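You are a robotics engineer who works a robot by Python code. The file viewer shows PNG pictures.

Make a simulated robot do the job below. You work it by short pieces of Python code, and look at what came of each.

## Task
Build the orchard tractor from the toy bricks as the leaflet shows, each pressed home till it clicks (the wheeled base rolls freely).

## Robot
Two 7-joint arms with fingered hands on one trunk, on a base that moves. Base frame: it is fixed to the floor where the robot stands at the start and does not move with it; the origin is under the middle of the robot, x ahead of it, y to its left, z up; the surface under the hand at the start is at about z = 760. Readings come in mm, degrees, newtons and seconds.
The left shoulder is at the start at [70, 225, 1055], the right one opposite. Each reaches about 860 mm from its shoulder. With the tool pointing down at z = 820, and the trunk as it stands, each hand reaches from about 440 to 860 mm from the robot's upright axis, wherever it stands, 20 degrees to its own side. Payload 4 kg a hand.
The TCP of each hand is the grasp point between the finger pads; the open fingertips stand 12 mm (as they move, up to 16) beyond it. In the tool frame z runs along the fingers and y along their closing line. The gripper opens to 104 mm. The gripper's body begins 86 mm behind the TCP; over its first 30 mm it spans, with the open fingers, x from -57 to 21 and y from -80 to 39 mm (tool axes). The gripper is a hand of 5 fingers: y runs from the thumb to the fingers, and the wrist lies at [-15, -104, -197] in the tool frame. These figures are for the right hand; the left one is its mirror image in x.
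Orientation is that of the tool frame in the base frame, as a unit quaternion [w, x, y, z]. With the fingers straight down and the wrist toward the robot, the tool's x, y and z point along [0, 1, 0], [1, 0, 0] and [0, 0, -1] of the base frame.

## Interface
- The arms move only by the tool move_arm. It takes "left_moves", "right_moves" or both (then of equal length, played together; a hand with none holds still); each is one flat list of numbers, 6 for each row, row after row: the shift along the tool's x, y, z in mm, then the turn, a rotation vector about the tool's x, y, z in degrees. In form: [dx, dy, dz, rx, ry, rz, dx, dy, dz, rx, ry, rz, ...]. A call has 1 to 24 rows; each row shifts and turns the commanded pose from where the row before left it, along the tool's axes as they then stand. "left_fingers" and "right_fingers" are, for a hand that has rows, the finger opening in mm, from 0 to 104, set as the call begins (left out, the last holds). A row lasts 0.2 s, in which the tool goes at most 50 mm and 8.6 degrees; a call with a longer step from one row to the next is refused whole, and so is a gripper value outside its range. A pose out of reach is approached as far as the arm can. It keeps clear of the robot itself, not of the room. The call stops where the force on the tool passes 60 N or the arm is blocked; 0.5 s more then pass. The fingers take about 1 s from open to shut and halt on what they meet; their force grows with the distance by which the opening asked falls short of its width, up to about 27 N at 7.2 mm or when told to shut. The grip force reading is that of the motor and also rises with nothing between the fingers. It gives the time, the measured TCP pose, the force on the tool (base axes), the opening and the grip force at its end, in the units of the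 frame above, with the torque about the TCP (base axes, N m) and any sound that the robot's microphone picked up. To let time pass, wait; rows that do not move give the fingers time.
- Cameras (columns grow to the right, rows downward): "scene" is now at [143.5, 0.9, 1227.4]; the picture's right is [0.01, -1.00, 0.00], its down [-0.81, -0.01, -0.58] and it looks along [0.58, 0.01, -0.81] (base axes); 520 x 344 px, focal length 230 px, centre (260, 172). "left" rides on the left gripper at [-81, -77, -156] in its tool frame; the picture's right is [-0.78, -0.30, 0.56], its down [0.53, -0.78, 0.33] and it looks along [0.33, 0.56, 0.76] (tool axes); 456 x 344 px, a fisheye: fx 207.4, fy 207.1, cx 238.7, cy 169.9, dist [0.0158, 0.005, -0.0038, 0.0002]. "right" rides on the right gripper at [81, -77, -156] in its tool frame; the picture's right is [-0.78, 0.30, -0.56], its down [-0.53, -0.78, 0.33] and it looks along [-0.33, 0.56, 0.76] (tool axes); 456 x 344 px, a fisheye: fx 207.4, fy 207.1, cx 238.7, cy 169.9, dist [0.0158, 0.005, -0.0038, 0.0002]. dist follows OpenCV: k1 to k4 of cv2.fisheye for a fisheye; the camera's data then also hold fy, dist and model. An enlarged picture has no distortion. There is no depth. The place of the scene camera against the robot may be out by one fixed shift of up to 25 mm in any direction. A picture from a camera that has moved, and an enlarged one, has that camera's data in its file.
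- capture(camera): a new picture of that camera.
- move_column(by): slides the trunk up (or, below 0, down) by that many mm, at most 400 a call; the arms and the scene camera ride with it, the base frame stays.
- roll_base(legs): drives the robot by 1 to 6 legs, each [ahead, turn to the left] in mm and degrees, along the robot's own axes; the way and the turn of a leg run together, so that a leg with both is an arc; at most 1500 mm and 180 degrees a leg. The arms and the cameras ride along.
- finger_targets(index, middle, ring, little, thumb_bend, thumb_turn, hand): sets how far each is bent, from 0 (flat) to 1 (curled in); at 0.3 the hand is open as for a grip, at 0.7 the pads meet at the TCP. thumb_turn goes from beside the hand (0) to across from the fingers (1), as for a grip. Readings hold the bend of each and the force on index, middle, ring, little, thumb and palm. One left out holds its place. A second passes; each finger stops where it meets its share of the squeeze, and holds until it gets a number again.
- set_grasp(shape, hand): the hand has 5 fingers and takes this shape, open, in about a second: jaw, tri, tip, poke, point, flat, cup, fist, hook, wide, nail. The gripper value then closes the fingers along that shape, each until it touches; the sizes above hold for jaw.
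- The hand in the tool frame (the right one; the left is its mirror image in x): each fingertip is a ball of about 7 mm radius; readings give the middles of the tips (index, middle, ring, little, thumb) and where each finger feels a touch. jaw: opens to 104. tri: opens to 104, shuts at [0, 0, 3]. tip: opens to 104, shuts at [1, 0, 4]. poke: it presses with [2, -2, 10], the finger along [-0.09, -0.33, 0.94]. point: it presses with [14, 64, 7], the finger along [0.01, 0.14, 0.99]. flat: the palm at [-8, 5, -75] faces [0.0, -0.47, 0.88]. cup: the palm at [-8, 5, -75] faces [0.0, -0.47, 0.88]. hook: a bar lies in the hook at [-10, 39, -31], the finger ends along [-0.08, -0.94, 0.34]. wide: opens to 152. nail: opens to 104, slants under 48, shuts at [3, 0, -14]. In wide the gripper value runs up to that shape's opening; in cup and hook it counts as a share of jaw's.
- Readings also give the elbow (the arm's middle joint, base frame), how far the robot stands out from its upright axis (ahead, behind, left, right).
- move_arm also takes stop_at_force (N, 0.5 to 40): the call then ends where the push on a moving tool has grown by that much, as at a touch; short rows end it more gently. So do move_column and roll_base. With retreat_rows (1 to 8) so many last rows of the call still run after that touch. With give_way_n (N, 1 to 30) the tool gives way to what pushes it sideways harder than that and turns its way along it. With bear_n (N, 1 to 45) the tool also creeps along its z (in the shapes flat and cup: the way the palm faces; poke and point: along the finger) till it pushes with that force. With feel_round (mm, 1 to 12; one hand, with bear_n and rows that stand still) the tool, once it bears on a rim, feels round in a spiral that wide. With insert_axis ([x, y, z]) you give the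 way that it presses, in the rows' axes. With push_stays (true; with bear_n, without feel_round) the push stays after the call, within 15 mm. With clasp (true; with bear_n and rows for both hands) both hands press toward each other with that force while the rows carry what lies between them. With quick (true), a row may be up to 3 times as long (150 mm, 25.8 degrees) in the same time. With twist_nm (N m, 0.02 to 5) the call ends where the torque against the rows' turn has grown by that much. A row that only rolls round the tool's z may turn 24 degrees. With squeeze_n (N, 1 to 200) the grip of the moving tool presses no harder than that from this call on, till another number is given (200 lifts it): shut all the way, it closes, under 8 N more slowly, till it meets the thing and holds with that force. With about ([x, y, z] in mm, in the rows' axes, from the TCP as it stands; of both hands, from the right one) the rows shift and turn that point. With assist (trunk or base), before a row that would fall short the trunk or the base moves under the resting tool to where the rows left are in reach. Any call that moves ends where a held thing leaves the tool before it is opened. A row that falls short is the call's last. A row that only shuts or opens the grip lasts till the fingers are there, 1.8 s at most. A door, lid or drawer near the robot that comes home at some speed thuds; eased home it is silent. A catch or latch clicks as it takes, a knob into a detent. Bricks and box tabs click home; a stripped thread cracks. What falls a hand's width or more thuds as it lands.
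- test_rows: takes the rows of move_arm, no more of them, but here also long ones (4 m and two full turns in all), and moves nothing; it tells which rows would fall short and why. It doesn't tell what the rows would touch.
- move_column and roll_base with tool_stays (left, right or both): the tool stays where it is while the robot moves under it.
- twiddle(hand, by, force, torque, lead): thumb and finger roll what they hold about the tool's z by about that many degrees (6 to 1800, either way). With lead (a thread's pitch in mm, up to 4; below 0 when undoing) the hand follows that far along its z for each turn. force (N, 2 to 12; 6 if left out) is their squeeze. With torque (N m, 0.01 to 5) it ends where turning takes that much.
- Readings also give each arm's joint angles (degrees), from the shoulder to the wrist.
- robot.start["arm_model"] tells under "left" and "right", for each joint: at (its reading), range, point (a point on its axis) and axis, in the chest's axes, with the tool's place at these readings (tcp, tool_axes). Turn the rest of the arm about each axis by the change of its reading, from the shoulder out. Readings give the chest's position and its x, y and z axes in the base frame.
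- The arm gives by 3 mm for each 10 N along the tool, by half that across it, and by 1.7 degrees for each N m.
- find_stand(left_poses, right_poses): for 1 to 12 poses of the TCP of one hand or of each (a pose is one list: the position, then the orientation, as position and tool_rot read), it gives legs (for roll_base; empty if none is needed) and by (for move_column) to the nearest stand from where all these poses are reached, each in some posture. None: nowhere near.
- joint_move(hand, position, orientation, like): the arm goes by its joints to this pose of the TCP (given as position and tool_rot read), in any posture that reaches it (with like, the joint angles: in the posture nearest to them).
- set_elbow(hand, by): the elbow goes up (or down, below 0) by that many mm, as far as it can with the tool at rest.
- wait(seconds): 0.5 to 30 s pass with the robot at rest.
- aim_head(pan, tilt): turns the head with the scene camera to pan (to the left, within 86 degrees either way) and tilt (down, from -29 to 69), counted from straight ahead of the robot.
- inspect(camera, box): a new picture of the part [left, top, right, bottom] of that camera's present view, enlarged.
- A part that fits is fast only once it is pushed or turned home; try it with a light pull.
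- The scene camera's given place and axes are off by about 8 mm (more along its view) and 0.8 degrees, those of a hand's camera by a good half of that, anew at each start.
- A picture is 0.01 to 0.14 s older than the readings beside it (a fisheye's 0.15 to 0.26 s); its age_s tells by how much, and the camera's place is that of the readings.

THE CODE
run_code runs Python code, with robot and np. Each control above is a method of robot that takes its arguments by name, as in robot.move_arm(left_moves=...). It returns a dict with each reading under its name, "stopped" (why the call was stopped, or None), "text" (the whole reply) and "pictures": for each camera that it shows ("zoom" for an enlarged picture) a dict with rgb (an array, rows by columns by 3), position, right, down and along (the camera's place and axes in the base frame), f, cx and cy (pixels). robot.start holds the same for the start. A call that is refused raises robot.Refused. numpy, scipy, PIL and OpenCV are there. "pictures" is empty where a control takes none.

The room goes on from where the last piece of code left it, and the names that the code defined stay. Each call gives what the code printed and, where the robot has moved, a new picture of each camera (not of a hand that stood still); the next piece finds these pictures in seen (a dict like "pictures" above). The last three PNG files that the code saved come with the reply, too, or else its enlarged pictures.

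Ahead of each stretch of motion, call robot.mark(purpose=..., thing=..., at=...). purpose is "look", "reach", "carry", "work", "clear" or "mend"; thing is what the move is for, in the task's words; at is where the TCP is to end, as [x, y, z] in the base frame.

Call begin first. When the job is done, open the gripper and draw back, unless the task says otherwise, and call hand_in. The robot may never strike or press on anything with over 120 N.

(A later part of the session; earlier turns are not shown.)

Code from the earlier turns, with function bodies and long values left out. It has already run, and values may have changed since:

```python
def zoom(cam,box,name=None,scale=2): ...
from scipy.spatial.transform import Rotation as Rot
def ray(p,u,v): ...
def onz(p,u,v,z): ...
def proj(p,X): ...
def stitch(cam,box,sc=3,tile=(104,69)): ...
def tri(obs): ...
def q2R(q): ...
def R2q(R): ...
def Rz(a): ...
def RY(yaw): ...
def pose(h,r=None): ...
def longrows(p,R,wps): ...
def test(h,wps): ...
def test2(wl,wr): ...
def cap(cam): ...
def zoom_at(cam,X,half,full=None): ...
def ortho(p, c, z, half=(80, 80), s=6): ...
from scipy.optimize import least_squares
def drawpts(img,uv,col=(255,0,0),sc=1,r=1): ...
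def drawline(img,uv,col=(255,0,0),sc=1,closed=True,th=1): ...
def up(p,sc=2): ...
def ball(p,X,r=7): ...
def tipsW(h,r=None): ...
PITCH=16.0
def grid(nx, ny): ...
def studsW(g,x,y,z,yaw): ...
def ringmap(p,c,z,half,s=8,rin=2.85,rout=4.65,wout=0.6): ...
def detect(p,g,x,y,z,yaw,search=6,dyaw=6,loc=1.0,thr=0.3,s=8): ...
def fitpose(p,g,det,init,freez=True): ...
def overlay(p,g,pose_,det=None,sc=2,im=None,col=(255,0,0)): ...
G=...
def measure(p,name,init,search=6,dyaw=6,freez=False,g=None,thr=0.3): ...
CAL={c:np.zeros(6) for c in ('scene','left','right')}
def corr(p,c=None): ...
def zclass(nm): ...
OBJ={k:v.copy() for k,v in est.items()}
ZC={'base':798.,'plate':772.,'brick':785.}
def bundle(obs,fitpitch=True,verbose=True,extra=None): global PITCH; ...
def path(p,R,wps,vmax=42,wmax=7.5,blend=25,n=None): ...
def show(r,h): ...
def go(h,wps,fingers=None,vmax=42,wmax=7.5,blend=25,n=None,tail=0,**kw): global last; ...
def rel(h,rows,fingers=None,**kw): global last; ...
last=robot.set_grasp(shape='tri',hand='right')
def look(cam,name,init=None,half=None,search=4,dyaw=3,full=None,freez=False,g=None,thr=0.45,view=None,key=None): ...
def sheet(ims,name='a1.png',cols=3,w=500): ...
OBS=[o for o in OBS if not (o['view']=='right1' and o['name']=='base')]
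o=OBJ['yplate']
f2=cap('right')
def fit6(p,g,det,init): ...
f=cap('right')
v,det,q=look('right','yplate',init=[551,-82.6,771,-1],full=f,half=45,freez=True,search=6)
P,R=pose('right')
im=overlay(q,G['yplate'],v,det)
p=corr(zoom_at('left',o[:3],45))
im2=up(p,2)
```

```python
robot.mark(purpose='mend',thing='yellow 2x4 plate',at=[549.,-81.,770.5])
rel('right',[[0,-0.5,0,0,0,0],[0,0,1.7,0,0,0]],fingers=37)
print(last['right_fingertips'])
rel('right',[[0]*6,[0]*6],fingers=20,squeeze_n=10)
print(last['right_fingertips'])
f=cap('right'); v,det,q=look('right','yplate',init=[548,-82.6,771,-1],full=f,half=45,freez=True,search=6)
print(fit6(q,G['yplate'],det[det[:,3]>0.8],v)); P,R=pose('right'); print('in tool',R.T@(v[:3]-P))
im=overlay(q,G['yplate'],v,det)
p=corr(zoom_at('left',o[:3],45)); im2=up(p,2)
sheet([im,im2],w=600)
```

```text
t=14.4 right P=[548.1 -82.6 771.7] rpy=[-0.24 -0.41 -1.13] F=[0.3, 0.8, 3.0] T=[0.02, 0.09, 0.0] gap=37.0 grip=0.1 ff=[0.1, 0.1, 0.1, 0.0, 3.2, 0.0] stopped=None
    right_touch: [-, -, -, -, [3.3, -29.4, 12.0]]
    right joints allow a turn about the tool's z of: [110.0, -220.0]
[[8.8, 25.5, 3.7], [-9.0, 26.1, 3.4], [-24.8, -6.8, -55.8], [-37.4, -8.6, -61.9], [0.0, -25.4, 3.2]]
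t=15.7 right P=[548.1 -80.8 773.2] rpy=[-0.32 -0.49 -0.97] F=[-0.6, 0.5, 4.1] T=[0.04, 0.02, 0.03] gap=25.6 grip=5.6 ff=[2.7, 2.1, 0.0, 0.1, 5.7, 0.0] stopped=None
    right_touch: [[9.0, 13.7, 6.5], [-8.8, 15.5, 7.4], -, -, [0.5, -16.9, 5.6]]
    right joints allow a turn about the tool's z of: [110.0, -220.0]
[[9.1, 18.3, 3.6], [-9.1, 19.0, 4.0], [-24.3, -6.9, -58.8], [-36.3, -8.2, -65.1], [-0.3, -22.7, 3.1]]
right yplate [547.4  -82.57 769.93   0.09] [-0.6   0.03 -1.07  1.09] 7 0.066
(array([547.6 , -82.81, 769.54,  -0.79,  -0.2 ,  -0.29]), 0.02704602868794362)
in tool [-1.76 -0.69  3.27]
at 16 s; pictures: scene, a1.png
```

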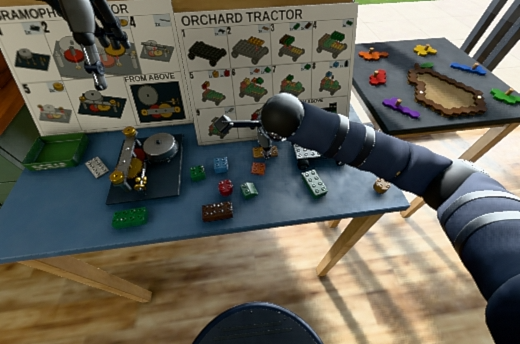

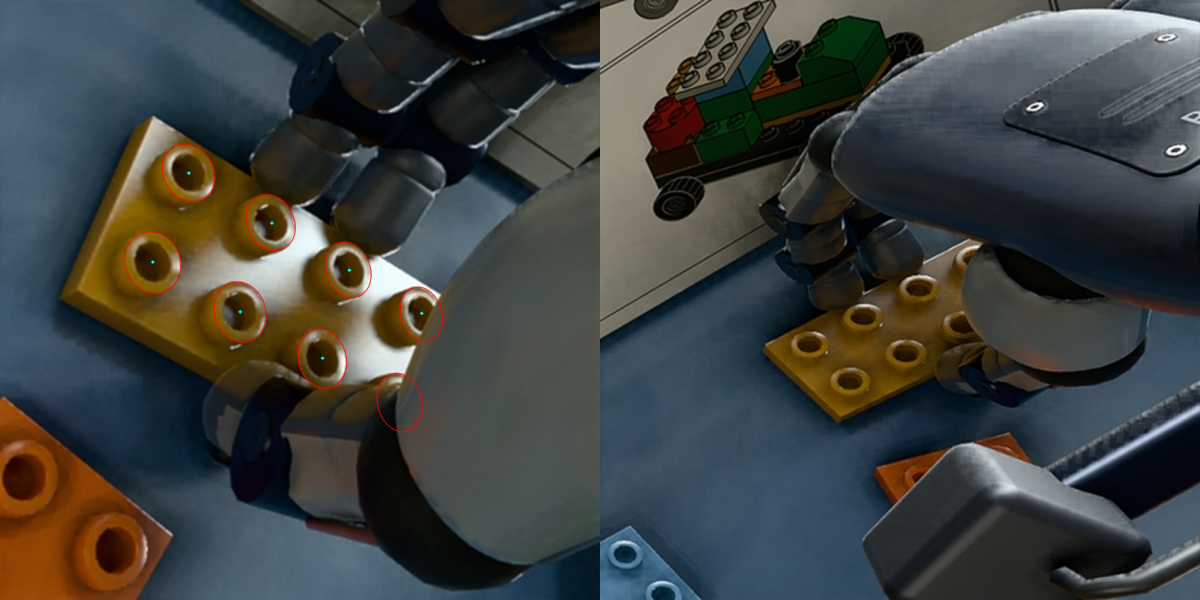

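```python
robot.mark(purpose='carry',thing='yellow 2x4 plate',at=[545.,-81.,792.])
rel('right',[[0,0,-2,0,0,0],[0,-1,-4,0,0,0],[0,-1,-7,0,0,0],[0,-1,-7,0,0,0]])
print(last['right_fingertips'])
P,R=pose('right')
f=cap('right'); v,det,q=look('right','yplate',init=list(P+R@[-1.7,-0.7,3.3])+[-0.3],full=f,half=45,freez=True,search=6)
print(fit6(q,G['yplate'],det[det[:,3]>0.8],v));  print('in tool',R.T@(v[:3]-P))
im=overlay(q,G['yplate'],v,det)
p=corr(zoom_at('left',P,45)); im2=up(p,2)
sheet([im,im2],w=600)
```

```text
t=17.1 right P=[544.8 -80.5 785. ] rpy=[-0.4  -0.41 -0.97] F=[-0.1, -0.1, 0.6] T=[0.0, -0.05, 0.02] gap=18.0 grip=0.1 ff=[0.0, 0.1, 0.0, 0.0, 0.0, 0.1] stopped=stopped in row 4 (right hand): the held thing left the tool; the commanded pose is now the measured one
    right joints allow a turn about the tool's z of: [110.0, -220.0]
    stopped in row 4 (right hand): the held thing left the tool; the commanded pose is now the measured one
[[8.8, 17.2, 4.6], [-9.1, 16.8, 4.1], [-23.7, -6.9, -56.6], [-35.5, -8.0, -61.7], [0.1, -16.5, 2.7]]
right yplate [546.63 -82.54 769.87   1.48] [  2.53  -0.33 -11.84   1.78] 6 0.124
(array([546.61, -82.53, 769.97,  -0.47,   1.19,   1.37]), 0.060036196840216494)
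in tool [-1.91  1.75 15.16]
at 17 s; pictures: scene, right, a1.png
```

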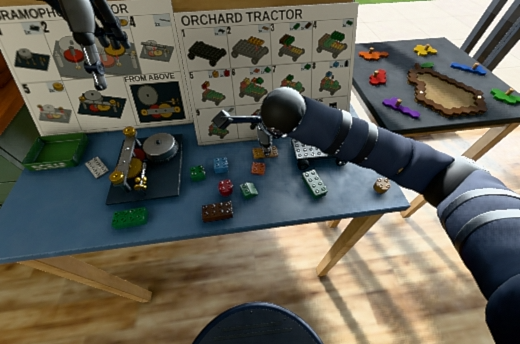

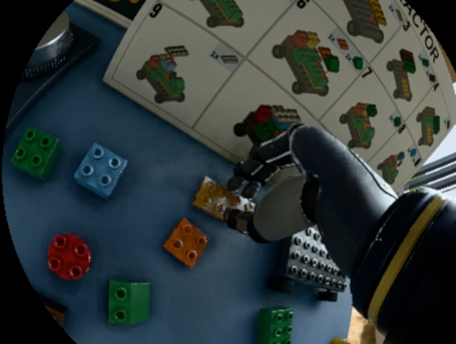

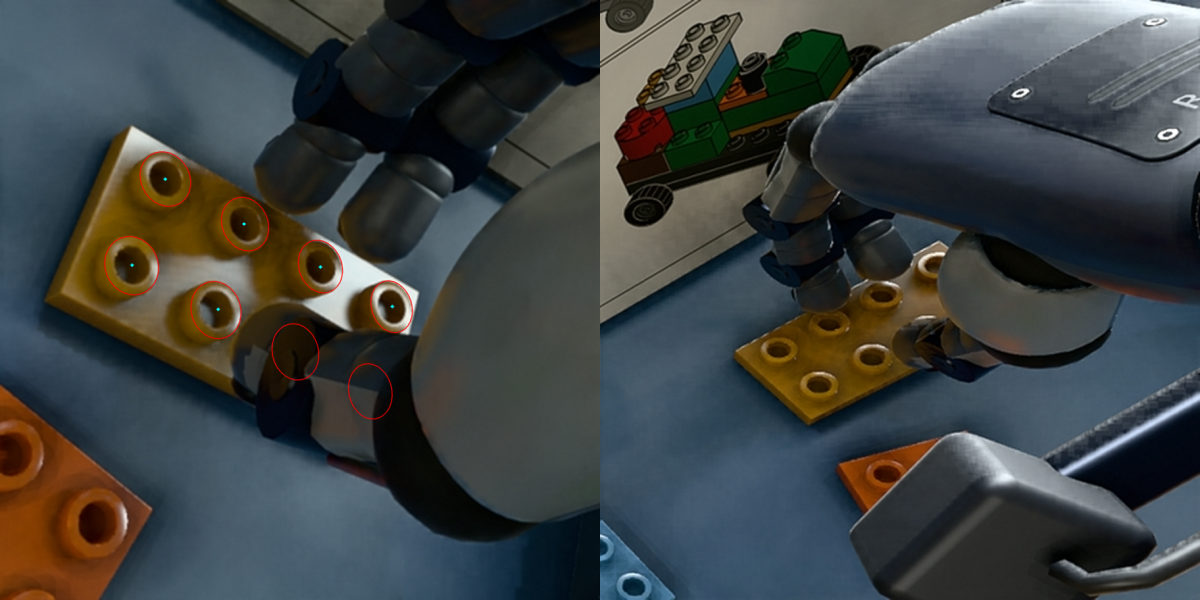

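```python
OBJ['yplate']=np.array([547.9,-80.7,ZC['plate'],1.4])
v,det,q=look('left','yplate',search=4); print(v)
robot.mark(purpose='mend',thing='yellow 2x4 plate',at=[543.,-81.,808.])
rel('right',[[0,-1,-9,0,0,0],[0,-1,-14,0,0,0]])
last=robot.set_grasp(shape='nail',hand='right'); show(last,'right'); print(last['right_fingertips'])
rel('right',[[0,0,3,0,0,0],[0,0,5,0,0,0],[0,0,5,0,0,0],[0,0,5,0,0,0],[0,0,3,0,0,0]],fingers=42)
print(last['right_fingertips'])
P,R=pose('right')
f=cap('right'); v,det,q=look('right','yplate',full=f,half=50,freez=True,search=6)
print('in tool',R.T@(v[:3]-P))
im=overlay(q,G['yplate'],v,det)
for X in tipsW('right')[[0,4]]: drawline(im,ball(q,X),(0,255,0),2)
p=corr(zoom_at('left',P,50)); im2=up(p,2)
sheet([im,im2],w=800)
```

```text
left yplate [546.95 -81.31 768.29   1.5 ] [-0.95 -0.61  0.    0.1 ] 6 0.178
[546.95 -81.31 768.29   1.5 ]
t=17.9 right P=[542.3 -81.2 808.7] rpy=[-0.32 -0.33 -0.97] F=[-0.2, 0.2, 0.1] T=[0.01, -0.01, 0.02] gap=18.7 grip=0.0 ff=[0.1, 0.0, 0.1, 0.1, 0.1, 0.0] stopped=None
    right joints allow a turn about the tool's z of: [110.0, -220.0]
t=18.8 right P=[542.4 -81.4 808.4] rpy=[-0.24 -0.25 -1.13] F=[0.8, -0.1, 0.1] T=[0.02, -0.03, -0.03] gap=91.4 grip=0.0 ff=[0.1, 0.0, 0.1, 0.0, 0.0, 0.0] stopped=None
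[[1.0, 55.8, 2.3], [-8.7, -3.9, -43.0], [-23.7, -6.9, -56.6], [-35.5, -8.0, -61.7], [-0.1, -58.2, 1.8]]
t=20.2 right P=[542.7 -80.1 788.2] rpy=[-0.24 -0.25 -1.13] F=[-0.1, 1.3, 0.0] T=[-0.03, 0.01, -0.01] gap=42.5 grip=0.0 ff=[0.0, 0.1, 0.1, 0.1, 0.1, 0.0] stopped=None
    right joints allow a turn about the tool's z of: [110.0, -220.0]
[[1.0, 27.8, -13.0], [-8.4, -4.1, -47.6], [-23.7, -6.9, -56.6], [-35.5, -8.0, -61.7], [0.9, -28.9, -14.7]]
right yplate [546.   -83.05 768.     1.41] [-1.9  -2.35 -0.29  0.01] 8 0.051
in tool [-2.8   3.27 20.23]
at 20 s; pictures: scene, right, a1.png
```

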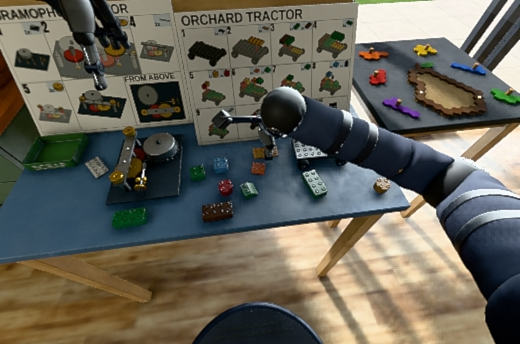

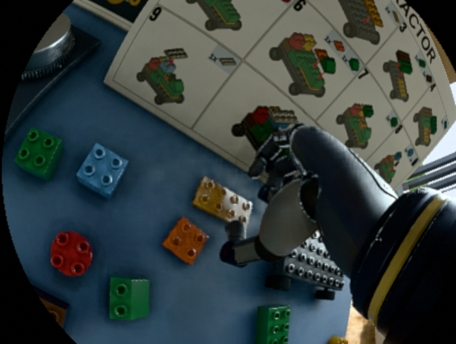

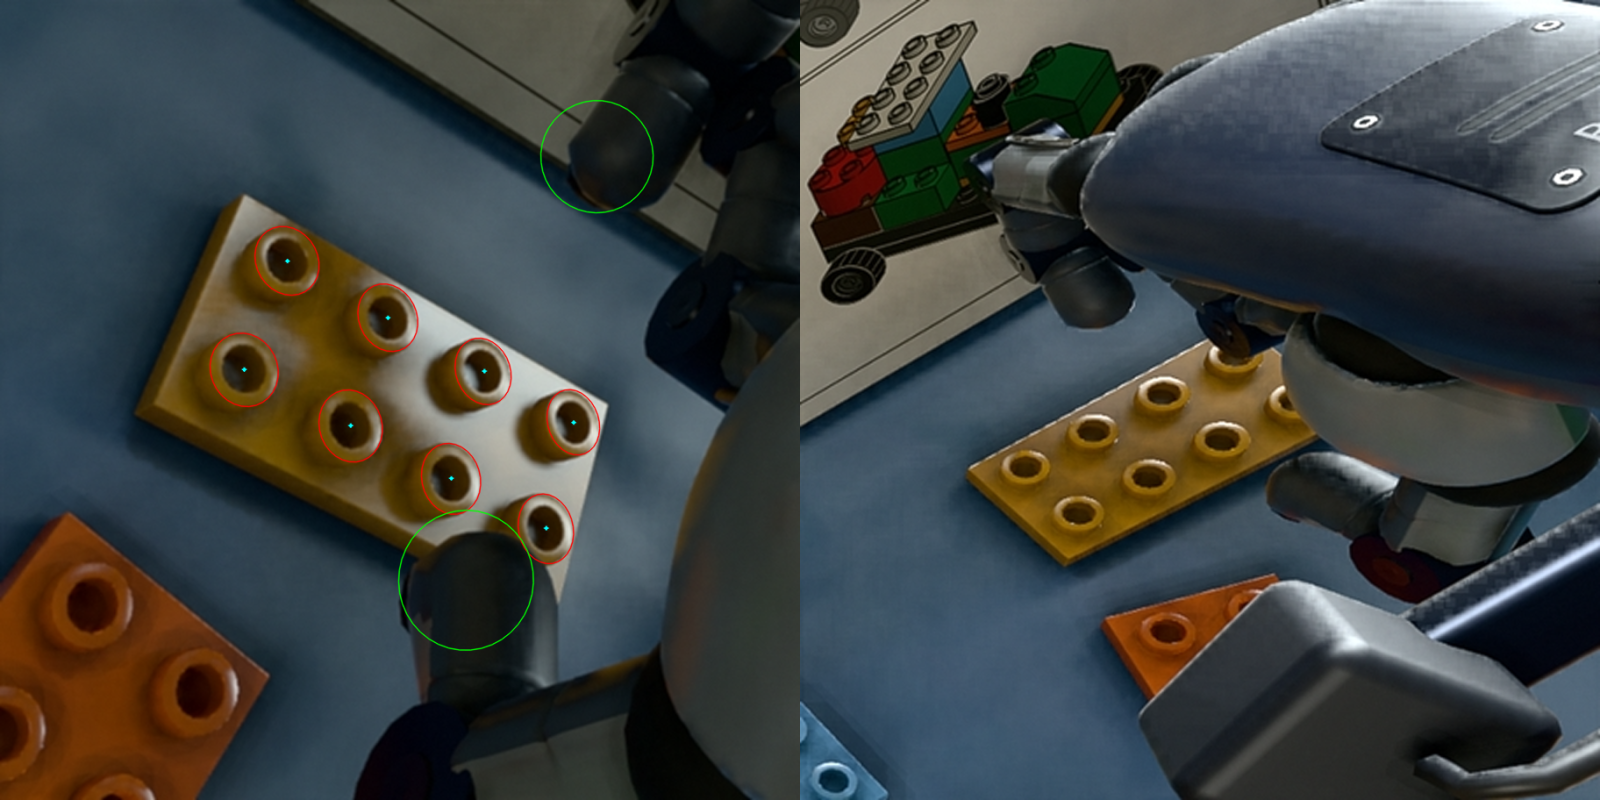

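```python
robot.mark(purpose='reach',thing='yellow 2x4 plate',at=[545.,-82.,753.])
rel('right',[[-0.6,0.5,6,0,0,0],[-0.8,0.7,12,0,0,0],[-0.4,0.3,8,0,0,0]]+[[0,0,3,0,0,0]]*5,stop_at_force=3)
print(last['right_fingertips'])
P,R=pose('right')
f=cap('right'); v,det,q=look('right','yplate',full=f,half=50,freez=True,search=6)
print('in tool',R.T@(v[:3]-P))
im=overlay(q,G['yplate'],v,det)
p=corr(zoom_at('left',P+[0,0,12],50)); im2=up(p,2)
sheet([im,im2],w=800)
```

```text
t=22.8 right P=[545.3 -82.8 753.7] rpy=[-0.32 -0.33 -1.13] F=[-0.3, -1.3, 1.6] T=[0.0, -0.05, 0.02] gap=41.8 grip=0.1 ff=[1.6, 0.0, 0.1, 0.0, 0.0, 0.0] stopped=stopped in row 8 (right hand): the force on the tool changed by as much as was asked; the commanded pose now lies on the row's line, as far along as the tool got
    right_touch: [[5.1, 23.9, -5.4], -, -, -, -]
    right joints allow a turn about the tool's z of: [110.0, -220.0]
    stopped in row 8 (right hand): the force on the tool changed by as much as was asked; the commanded pose now lies on the row's line, as far along as the tool got
[[1.0, 27.8, -13.0], [-8.4, -4.1, -47.6], [-23.7, -6.9, -56.6], [-35.5, -8.0, -61.7], [0.9, -28.9, -14.7]]
right yplate [545.19 -82.81 770.52   1.13] [-2.71 -2.11  2.23 -0.27] 5 0.031
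in tool [ -0.11  -0.01 -16.82]
at 23 s; pictures: scene, right, a1.png
```

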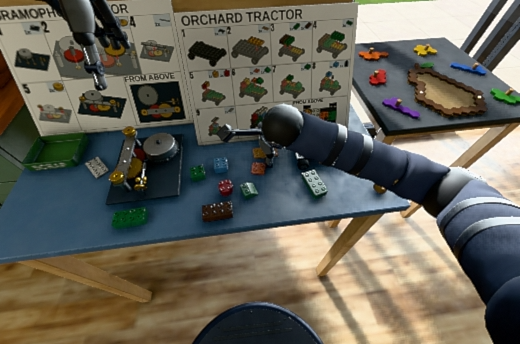

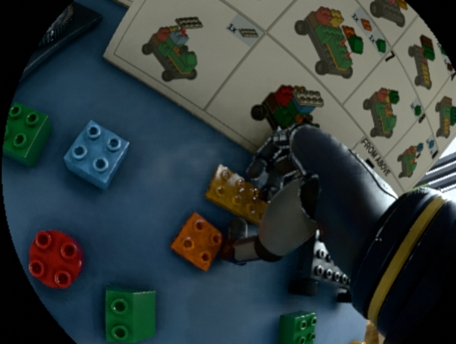

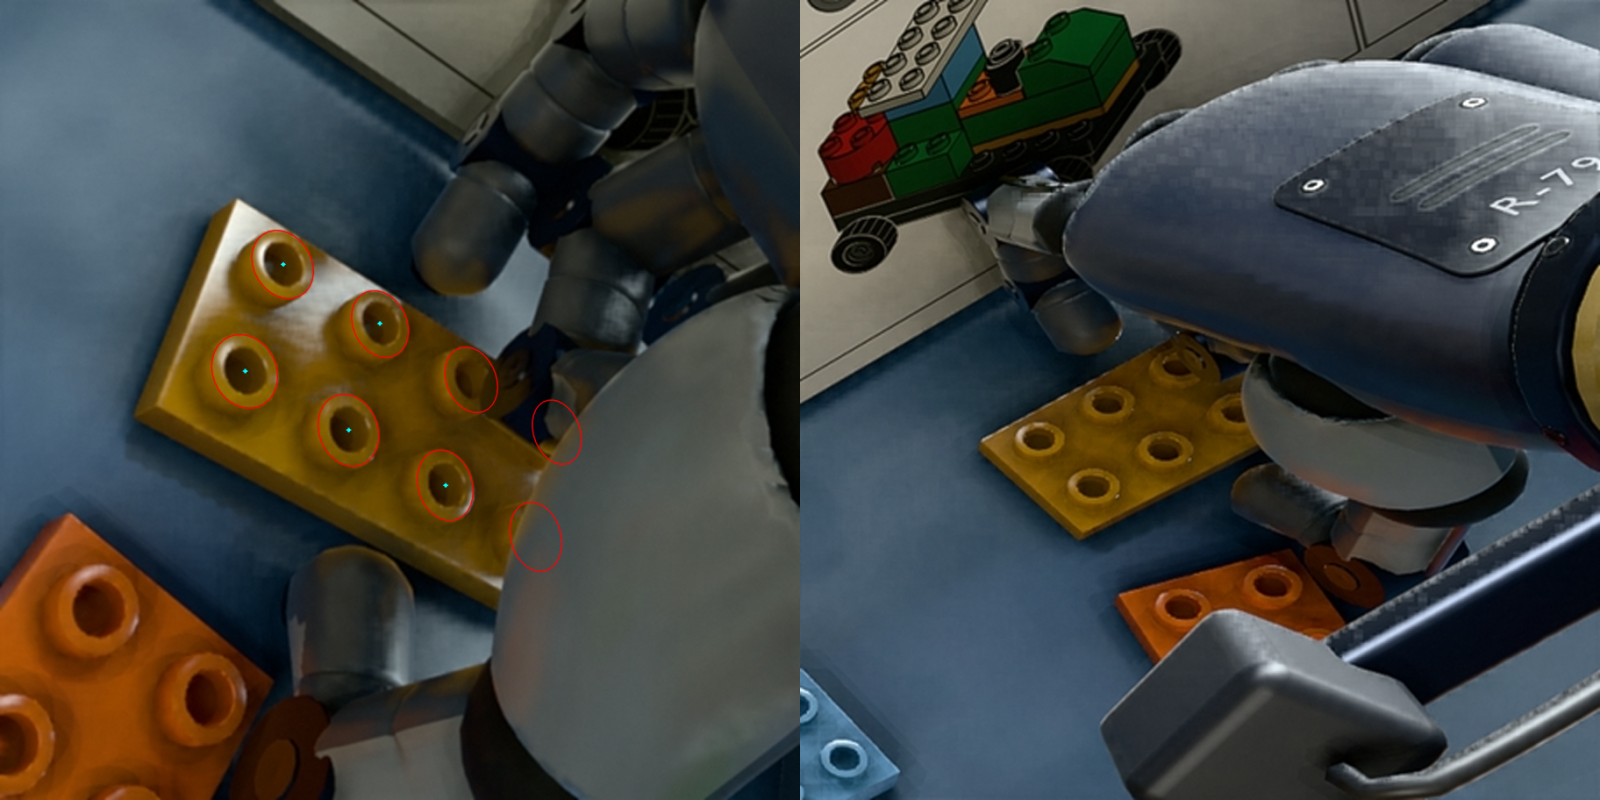

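```python
rel('right',[[0]*6]*2,fingers=0,squeeze_n=6,bear_n=3)
print(last['right_fingertips'])
P,R=pose('right')
f=cap('right'); v,det,q=look('right','yplate',init=list(P+R@[0,0,-17])+[1],full=f,half=50,freez=True,search=6)
print('in tool',R.T@(v[:3]-P), fit6(q,G['yplate'],det[det[:,3]>0.8],v))
im=overlay(q,G['yplate'],v,det)
robot.mark(purpose='carry',thing='yellow 2x4 plate',at=[545.,-83.,778.])
rel('right',[[0,0,-4,0,0,0],[0,0,-8,0,0,0],[0,0,-8,0,0,0],[0,0,-8,0,0,0]])
print(last['right_fingertips'])
P,R=pose('right')
f=cap('right'); v,det,q=look('right','yplate',init=list(P+R@[0,0,-17])+[1],full=f,half=50,freez=True,search=6)
print('in tool',R.T@(v[:3]-P), fit6(q,G['yplate'],det[det[:,3]>0.8],v))
im1=overlay(q,G['yplate'],v,det)
p=corr(zoom_at('left',P+[0,0,12],50)); im2=up(p,2)
sheet([im,im1,im2],w=530)
```

```text
t=24.9 right P=[545.  -82.2 753.6] rpy=[-0.32 -0.49 -0.97] F=[-0.9, -1.1, 3.2] T=[0.01, 0.01, 0.0] gap=26.9 grip=6.1 ff=[7.0, 0.1, 0.1, 0.0, 7.3, 0.0] stopped=None
    right_touch: [[1.0, 14.9, -10.0], -, -, -, [1.9, -17.0, -9.7]]
    right joints allow a turn about the tool's z of: [110.0, -220.0]
[[3.0, 19.7, -14.4], [-9.4, -4.1, -56.6], [-24.0, -5.7, -63.8], [-37.5, -6.4, -68.6], [2.1, -22.4, -14.9]]
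right yplate [545.13 -82.19 770.44   1.28] [ 0.28 -0.08 -0.16  0.28] 6 0.037
in tool [ -0.08   0.28 -16.84] (array([545.05, -82.14, 770.59,  -0.1 ,   0.04,   1.21]), 0.022713389388649564)
t=26.1 right P=[544.  -81.8 779.6] rpy=[-0.32 -0.49 -0.97] F=[-0.2, 0.0, 0.7] T=[-0.03, 0.01, 0.01] gap=26.2 grip=6.4 ff=[5.5, 0.1, 0.1, 0.0, 5.5, 0.0] stopped=None
    right_touch: [[0.4, 15.4, -9.9], -, -, -, [-0.1, -15.6, -9.3]]
    right joints allow a turn about the tool's z of: [110.0, -220.0]
[[3.5, 20.3, -13.4], [-8.4, -3.5, -59.1], [-24.9, -4.2, -64.4], [-37.2, -5.3, -69.7], [2.1, -22.4, -14.9]]
right yplate [543.78 -79.22 799.93   2.16] [-0.08  2.49  3.33  1.16] 6 0.235
in tool [  2.46  -0.09 -20.35] (array([545.55, -80.94, 797.12,  -4.6 ,  -1.24,   0.73]), 0.03528432942707595)
at 26 s; pictures: scene, right, a1.png
```

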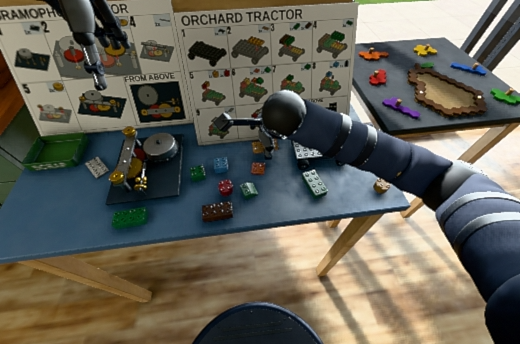

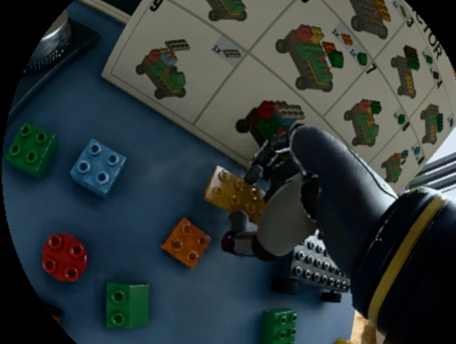

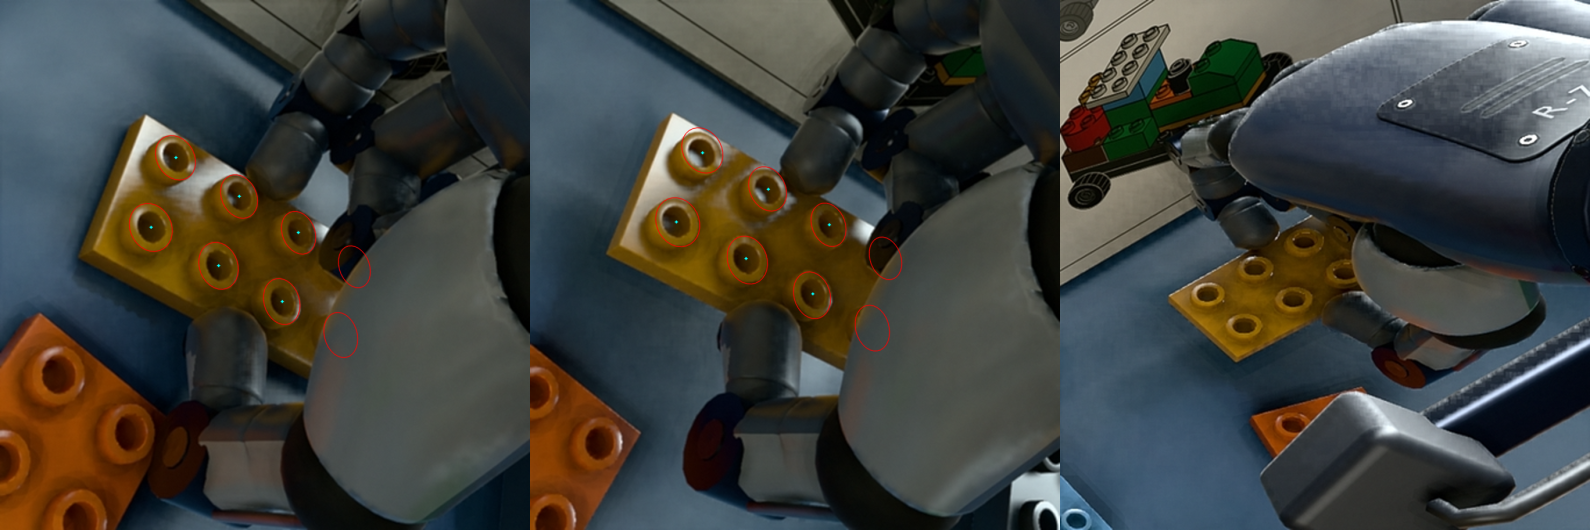

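```python
OBS=[o for o in OBS if not (o['view'] in('right2','right3') and o['name']=='yplate')]
import inspect as _i
def bundle(obs,verbose=True,sp=1.0,sr=0.1):
    global PITCH
    names=sorted({o['name'] for o in obs}); views=sorted({o['view'] for o in obs}); cams=['scene','left','right']
    x0=np.concatenate([CAL[c] for c in cams]+[[ZC['base'],ZC['plate'],ZC['brick'],PITCH]]+[OBJ[n][[0,1,3]] for n in names]+[np.zeros(6*len(views))])
    zi={'base':18,'plate':19,'brick':20}; nv=22+3*len(names)
    def res(x):
        global PITCH
        PITCH=x[21]; out=[]
        for o in obs:
            ci=cams.index(o['cam']); k=names.index(o['name']); vi=views.index(o['view'])
            q=corr(o['p'],x[6*ci:6*ci+6]+x[nv+6*vi:nv+6*vi+6]); a=x[22+3*k:25+3*k]; z=x[zi[zclass(o['name'])]]
            W=studsW(G[o['name'].split('@')[0]][o['det'][:,0].astype(int)],a[0],a[1],z,a[2])
            sc=np.linalg.norm(W[0]-q['position'])/q['f']
            w=1/(0.2 if o['cam']=='scene' else 0.08)/np.sqrt(max(1,len(W)/6))
            out.append(((proj(q,W)-o['det'][:,1:3])*sc*w).ravel())
        out.append(x[0:3]/18);out.append(x[3:6]/0.6)
        for c in (6,12): out.append(x[c:c+3]/3);out.append(x[c+3:c+6]/0.35)
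        out.append([(x[21]-16)/0.01,(x[20]-x[19]-12.8)/0.3])
        V=x[nv:].reshape(-1,6); out.append((V[:,:3]/sp).ravel()); out.append((V[:,3:]/sr).ravel())
        return np.concatenate(out)
    o=least_squares(res,x0,loss='soft_l1',f_scale=2,x_scale='jac',max_nfev=25); x=o.x; PITCH=x[21]
    sd=np.sqrt(np.diag(np.linalg.pinv(o.jac.T@o.jac)))
    for i,c in enumerate(cams): CAL[c]=x[6*i:6*i+6]
    for k in zi: ZC[k]=x[zi[k]]
    for k,n in enumerate(names): OBJ[n]=np.array([x[22+3*k],x[23+3*k],ZC[zclass(n)],x[24+3*k]])
    if verbose:
        print('cost',o.cost,len(o.fun),'pitch',PITCH,{k:round(float(v),2) for k,v in ZC.items()},sd[18:21])
        for i,c in enumerate(cams): print(c,CAL[c],sd[6*i:6*i+6])
        for k,n in enumerate(names): print(n,OBJ[n],sd[22+3*k:25+3*k])
        for i,v in enumerate(views): print(v,x[nv+6*i:nv+6*i+6])
bundle(OBS)
b=OBJ['base']
def cell(b,ci,cj):  # centre in stud units: ci along length (0 rear..7 front), cj across (0 near..3 far)
    d=Rz(b[3])@np.array([(cj-1.5)*PITCH,-(ci-3.5)*PITCH,0]); return b[:3]+d
T=cell(b,5.5,1.5); print(T)
tg=[T[0]-1,T[1]-0.5,800.]
robot.mark(purpose='carry',thing='yellow 2x4 plate',at=[float(x) for x in tg])
P,R=pose('right')
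go('right',[([P[0]-3,P[1]-10,818],RY(-0.9)),([tg[0],tg[1]+15,818],RY(-0.8)),(tg,RY(-0.8))],vmax=30,blend=15)
```

```text
cost 42.82719499943232 566 pitch 15.998654587187236 {'base': 797.54, 'plate': 772.01, 'brick': 784.68} [2.5 2.5 2.5]
scene [19.66 -3.9   5.91  0.17  0.16  0.69] [2.85 2.65 2.76 0.11 0.16 0.19]
left [-2.05 -0.62  4.26 -0.41 -0.51 -0.07] [2.47 2.27 2.66 0.15 0.14 0.17]
right [ 1.23  3.69 -2.24 -0.12  0.08  0.12] [2.31 2.59 2.5  0.13 0.09 0.16]
base [ 528.3  -215.54  797.54    1.22] [2.63 2.42 0.2 ]
blue [510.2   35.52 784.68   3.53] [2.52 2.41 0.22]
brown [382.84  42.94 784.68   4.3 ] [2.52 2.42 0.21]
g22 [490.76  91.55 784.68  12.65] [2.53 2.41 0.22]
g24a [ 430.89 -182.63  784.68  -74.94] [2.6  2.41 0.21]
g24b [386.52 228.2  784.68   4.93] [2.64 2.42 0.21]
orange [494.9  -57.   772.01 -12.3 ] [2.52 2.41 0.21]
red [441.41  24.31 784.68  10.97] [2.51 2.4  0.21]
slope [427.95 -21.59 784.68  18.63] [2.52 2.41 0.26]
white [539.68 347.14 772.01 -49.09] [2.79 2.46 0.27]
yplate [554.54 -79.71 772.01  -0.84] [2.53 2.43 0.21]
yround [ 410.66 -337.64  784.68  -10.4 ] [2.78 2.42 0.24]
S1 [ 0.05 -0.01  0.02  0.    0.    0.02]
left0 [-0.22 -0.07  0.39 -0.03 -0.03 -0.01]
right0 [-0.41  0.21  0.59  0.03 -0.06  0.03]
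right1 [ 1.61  0.73 -1.48 -0.07 -0.02 -0.05]
right3 [-0.77 -0.58  0.39  0.03  0.09  0.02]
[ 528.99 -247.53  797.54]
t=28.4 right P=[ 529.1 -248.7  799.2] rpy=[-0.16  0.16 -1.13] F=[0.0, -0.9, 0.3] T=[0.0, -0.01, -0.01] gap=26.1 grip=5.6 ff=[5.5, 0.0, 0.1, 0.0, 5.4, 0.1] stopped=None
    right_touch: [[0.6, 15.3, -9.7], -, -, -, [-0.2, -16.6, -8.9]]
    right joints allow a turn about the tool's z of: [120.0, -210.0]
at 28 s; pictures: scene, right
```

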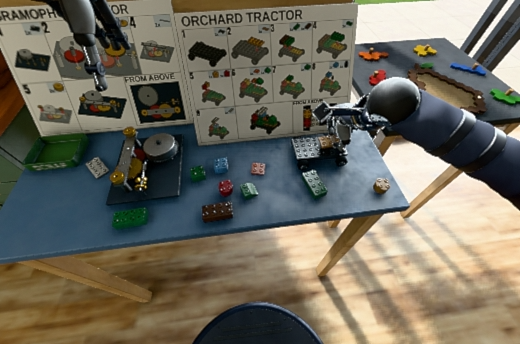

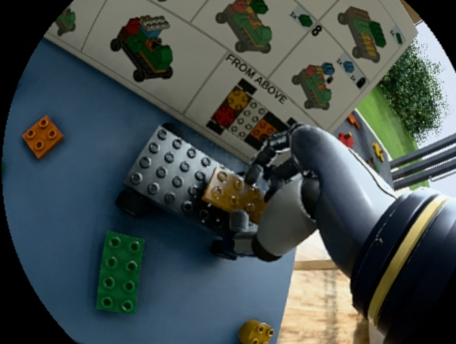

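```python
def W6(g,v): return v[:3]+np.c_[g*PITCH,np.zeros(len(g))]@Rot.from_euler('xyz',v[3:],degrees=True).as_matrix().T
def detect6(p,g,v,loc=1.2,thr=0.5,s=10):
    # ring search on the part's own (tilted) stud-top plane
    Rm=Rot.from_euler('xyz',v[3:],degrees=True).as_matrix()
    q=dict(p); q['position']=Rm.T@(p['position']-v[:3])
    for k in('right','down','along'): q[k]=Rm.T@p[k]
    det,b=detect(q,g,0,0,0,0,search=0.0,dyaw=0,loc=loc,thr=thr,s=s)
    return det
def refine6(p,g,v,thr=0.75,keep=None,it=2):
    v=np.array(v,float)
    if len(v)==4: v=np.r_[v[:3],0,0,v[3]]
    for i in range(it):
        det=detect6(p,g,v,thr=thr)
        if keep is not None: det=det[np.isin(det[:,0],keep)]
        v,e=fit6b(p,g,det,v)
    return v,det,e
def fit6b(p,g,det,v0,tilt=None):
    k=det[:,0].astype(int); sc=np.linalg.norm(v0[:3]-p['position'])/p['f']
    def res(v):
        r=((proj(p,W6(g,v)[k])-det[:,1:3])*sc).ravel()
        return np.r_[r,(v[3:5]-(v0[3:5] if tilt is None else tilt[:2]))*(0.003 if tilt is None else 0.04/tilt[2]),(v[2]-v0[2])*0.002]
    o=least_squares(res,v0,loss='soft_l1',f_scale=0.04)
    return o.x,float(np.sqrt((o.fun[:-3]**2).mean()))
def overlay6(p,g,v,det=None,sc=2,im=None,col=(255,0,0),body=None):
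    im=up(p,sc) if im is None else im; t=np.linspace(0,2*np.pi,30); Rm=Rot.from_euler('xyz',v[3:],degrees=True).as_matrix()
    for X in W6(g,v): drawline(im,proj(p,X+4.65*np.stack([np.cos(t),np.sin(t),0*t],1)@Rm.T),col,sc)
    if det is not None: drawpts(im,det[:,1:3],(0,255,255),sc,2)
    if body is not None:
        hx,hy=np.abs(g).max(0)*PITCH+7.9
        for dz in body: drawline(im,proj(p,v[:3]+np.array([[hx,hy,-dz],[hx,-hy,-dz],[-hx,-hy,-dz],[-hx,hy,-dz]])@Rm.T),(0,255,0),sc)
    return im
P,R=pose('right'); f=cap('right')
vb,db,qb=look('right','base',full=f,freez=True,half=55,thr=0.8)
vb6,db,e=refine6(qb,G['base'],vb); print('base6',vb6,len(db),e)
vp,dp,qp=look('right','yplate',init=list(P+R@[0.8,1.5,-17.5])+[1],full=f,half=40,freez=True)
vp6,dp,e=refine6(qp,G['yplate'],vp); print('plate6',vp6,len(dp),e,'tool',R.T@(vp6[:3]-P))
look('right','g24a',full=f,view='right4');look('right','orange',full=f,view='right4');look('right','yround',full=f,view='right4')
OBS.append(dict(cam='right',p=qb['raw'],name='base',det=db,view='right4'))
print('target',cell(vb,5.5,1.5))
im=overlay6(qb,G['base'],vb6,db,body=[4.5]); im1=overlay6(qp,G['yplate'],vp6,dp,body=[4.5,10.9])
p=corr(zoom_at('scene',vp6[:3],50)); im2=overlay6(p,G['yplate'],vp6,im=overlay6(p,G['base'],vb6))
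sheet([im,im1,im2],cols=2,w=780)
```

```text
right base [ 527.58 -217.54  797.14    0.91] [-0.73 -2.   -0.41 -0.31] 9 0.073
base6 [ 527.78 -217.59  796.91   -0.03   -0.24    1.02] 15 0.0882657142920661
right yplate [ 526.02 -244.02  822.87    2.47] [-4.65  3.86  6.18  1.47] 6 0.358
plate6 [ 528.84 -246.59  818.27   -5.45    0.06    1.03] 6 0.05346987566488311 tool [  2.05  -0.35 -19.08]
right g24a [ 430.43 -184.65  784.68  -74.94] [-0.46 -2.02  0.    0.  ] 8 0.098
right orange [494.16 -59.01 772.01 -11.79] [-0.74 -2.01  0.    0.52] 4 0.054
right yround [ 410.16 -339.16  784.68  -10.26] [-0.5  -1.52  0.    0.14] 4 0.224
target [ 528.09 -249.53  797.14]
at 28 s; pictures: a1.png
```

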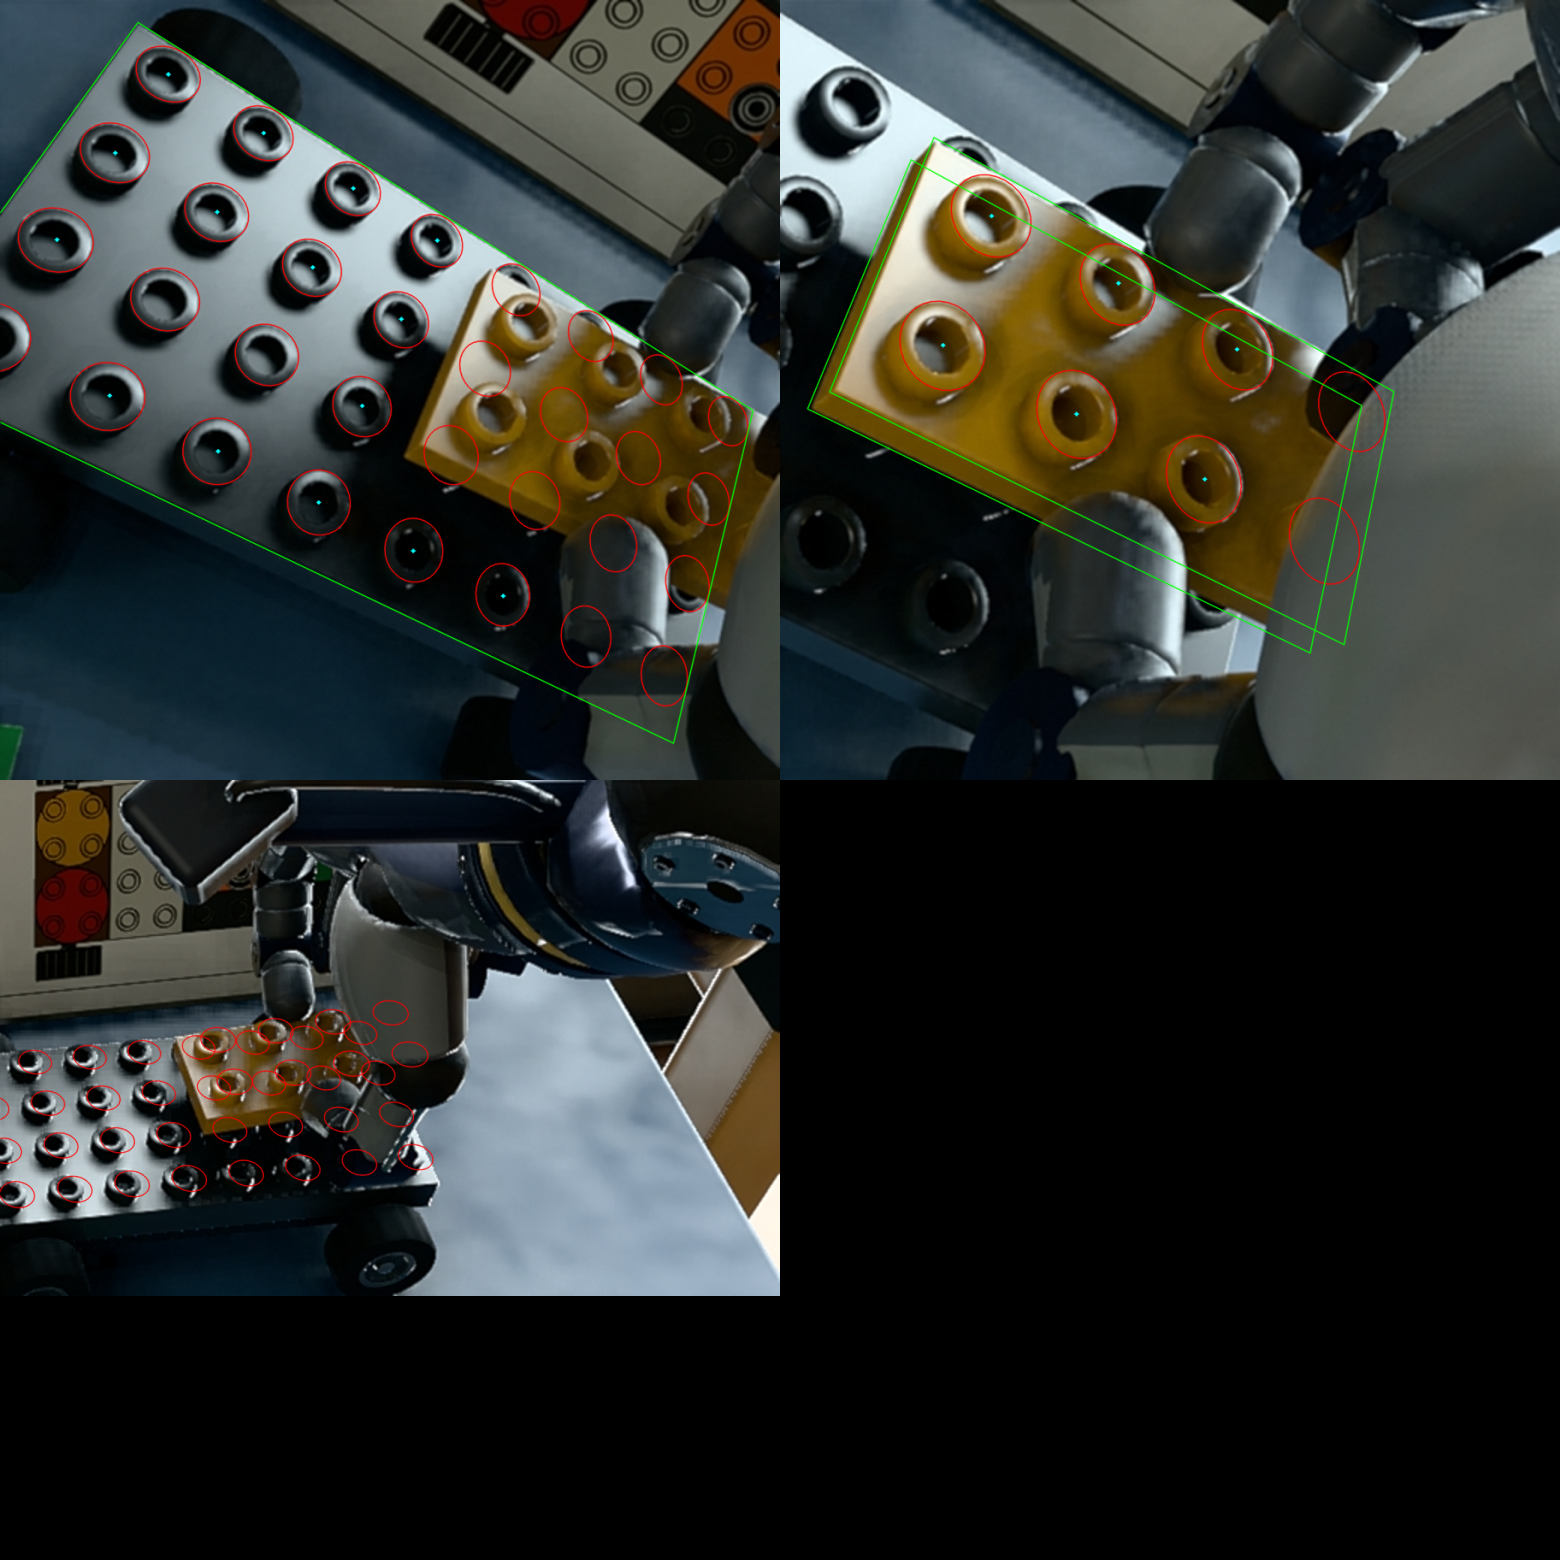

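```python
def joint(views,gb,gp,vb0,vp0,tiltprior=None):
    # views: list of (pics_base[(q,det)], pics_part[(q,det)], sigma); first view is the reference
    nv=len(views)
    def res(x):
        vb=np.r_[x[0:3],0,0,x[3]]; vp=x[4:10]; out=[]
        for i,(B,Pp,sg) in enumerate(views):
            o=np.zeros(3) if i==0 else x[10+3*(i-1):13+3*(i-1)]
            for L,g,v in((B,gb,vb),(Pp,gp,vp)):
                for q,det in L:
                    if not len(det): continue
                    W=(W6(g,v) if g.shape[1]==2 else v[:3]+g@Rz(v[5]).T)[det[:,0].astype(int)]+o; sc=np.linalg.norm(W[0]-q['position'])/q['f']
                    out.append(((proj(q,W)-det[:,1:3])*sc/sg).ravel())
            out.append(o/3)
        out.append((vp[3:5]-(tiltprior[:2] if tiltprior is not None else vp0[3:5]))/(tiltprior[2] if tiltprior is not None else 5))
        out.append((vp[:3]-vp0[:3])/10)
        return np.concatenate(out)
    o=least_squares(res,np.r_[vb0[:3],vb0[-1],vp0,np.zeros(3*(nv-1))],loss='soft_l1',f_scale=1.0)
    sd=np.sqrt(np.diag(np.linalg.pinv(o.jac.T@o.jac)))
    print('joint base',o.x[:4],'part',o.x[4:10],'sd',sd[4:10],'rms',np.sqrt((o.fun**2).mean()).round(2),o.x[10:])
    return o.x[:4],o.x[4:10]
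fs=cap('scene')
vbs,dbs,qbs=look('scene','base',full=fs,thr=0.8)
o_=np.r_[vbs[:3]-vb[:3],0,0,0]
dps=detect6(qbs,G['yplate'],vp6+o_,thr=0.6); print(dps)
B,Pp=joint([([(qb,db)],[(qp,dp)],0.06),([(qbs,dbs)],[(qbs,dps)],0.12)],G['base'],G['yplate'],vb,vp6)
print(cell(B,5.5,1.5))
sheet([overlay6(qbs,G['yplate'],Pp+o_,dps,im=overlay(qbs,G['base'],vbs,dbs))],w=1000)
```

```text
scene base [ 528.19 -215.32  797.54    1.1 ] [-0.12  0.22  0.   -0.12] 17 0.083
[[  2.   328.11 147.81   0.71]]
joint base [ 527.75 -217.58  796.97    1.  ] part [ 529.1  -246.83  817.79   -5.56   -0.31    1.03] sd [0.22 0.19 0.4  0.42 0.49 0.19] rms 1.2 [0.53 2.19 0.39]
[ 528.31 -249.57  796.97]
at 28 s; pictures: a1.png
```

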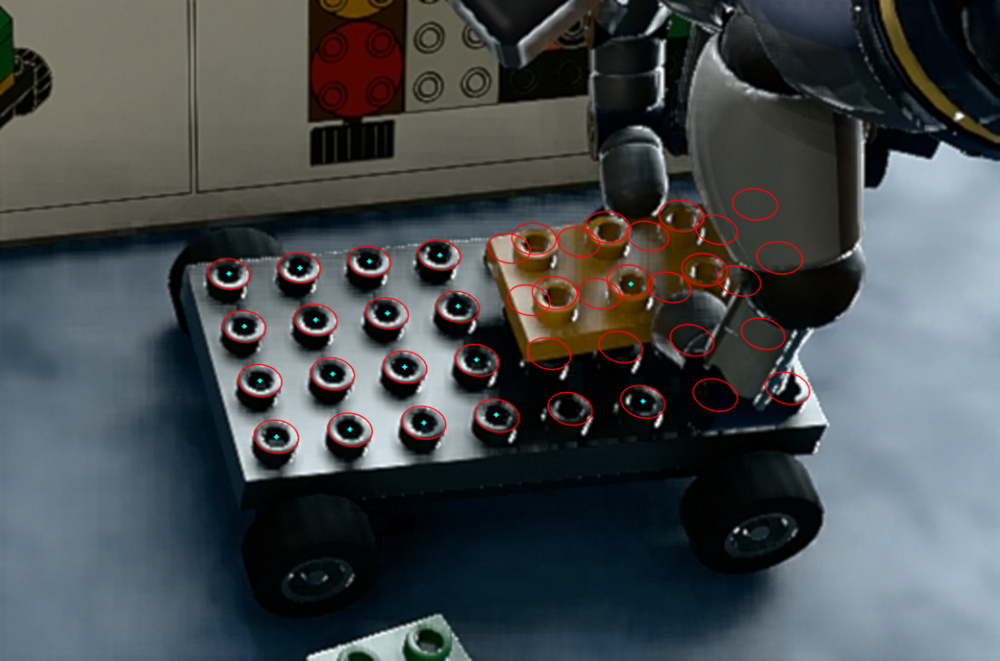

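```python
robot.mark(purpose='carry',thing='yellow 2x4 plate',at=[528.4,-249.5,788.])
rel('right',[[-2.05,-0.7,3.5,0,0,0],[0,0,2.5,0,0,0]]+[[0,0,1.5,0,0,0]]*7,stop_at_force=3)
def relook(h,name,vp_guess,vb_guess,gb=None,show_=True,body=(4.5,10.9),thrb=0.8):
    f=cap(h); P,R=pose(h)
    vb,db,qb=look(h,'base',init=vb_guess,full=f,freez=True,half=55,thr=0.7,search=3,dyaw=2)
    vb6,db,e=refine6(qb,G['base'],vb,thr=thrb)
    vb,e=fitpose(qb,G['base'],db,vb,True); print('base',vb,len(db),round(e,3))
    qp=corr(zoom_at(h,vp_guess[:3],40,corr(dict(f,cam=h))))
    v=np.array(vp_guess,float)
    det,b_=detect(qp,G[name],v[0],v[1],v[2],v[-1],search=4,dyaw=3); v=np.r_[b_[:3],v[3:5] if len(v)==6 else [0,0],b_[3]]
    vp6,dp,e=refine6(qp,G[name],v,it=3,thr=0.6); print('part',vp6,len(dp),round(e,3),'tool',R.T@(vp6[:3]-P))
    if show_: sheet([overlay6(qb,G['base'],np.r_[vb[:3],0,0,vb[3]],db),overlay6(qp,G[name],vp6,dp,body=body),up(zoom_at('scene',vp6[:3]+[0,22,0],50),2)],cols=3,w=530)
    return vb,vp6
P,R=pose('right')
vb,vp=relook('right','yplate',np.r_[P+R@[2,-0.3,-19],-1,0,1],B)
print('off',vp[:3]-cell(vb,5.5,1.5))
```

```text
t=30.3 right P=[ 527.9 -250.9  790.3] rpy=[-0.25  0.24 -1.14] F=[-0.7, -0.4, 0.4] T=[0.03, -0.04, 0.04] gap=26.1 grip=5.8 ff=[5.6, 0.1, 0.0, 0.1, 6.4, 0.1] stopped=stopped in row 7 (right hand): the force on the tool changed by as much as was asked; the commanded pose now lies on the row's line, as far along as the tool got
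    right_touch: [[-0.2, 14.4, -8.6], -, -, -, [-0.2, -15.4, -9.3]]
    right joints allow a turn about the tool's z of: [120.0, -210.0]
    stopped in row 7 (right hand): the force on the tool changed by as much as was asked; the commanded pose now lies on the row's line, as far along as the tool got
right base [ 527.71 -216.46  797.07    0.88] [-0.04  1.13  0.1  -0.12] 20 0.096
base [ 527.54 -216.4   797.29    0.91] 12 0.08
part [ 527.61 -248.26  807.28   -0.02   -0.57    0.7 ] 6 0.06 tool [  2.57  -0.42 -16.99]
off [-0.44  0.14  9.99]
at 30 s; pictures: scene, right, a1.png
```

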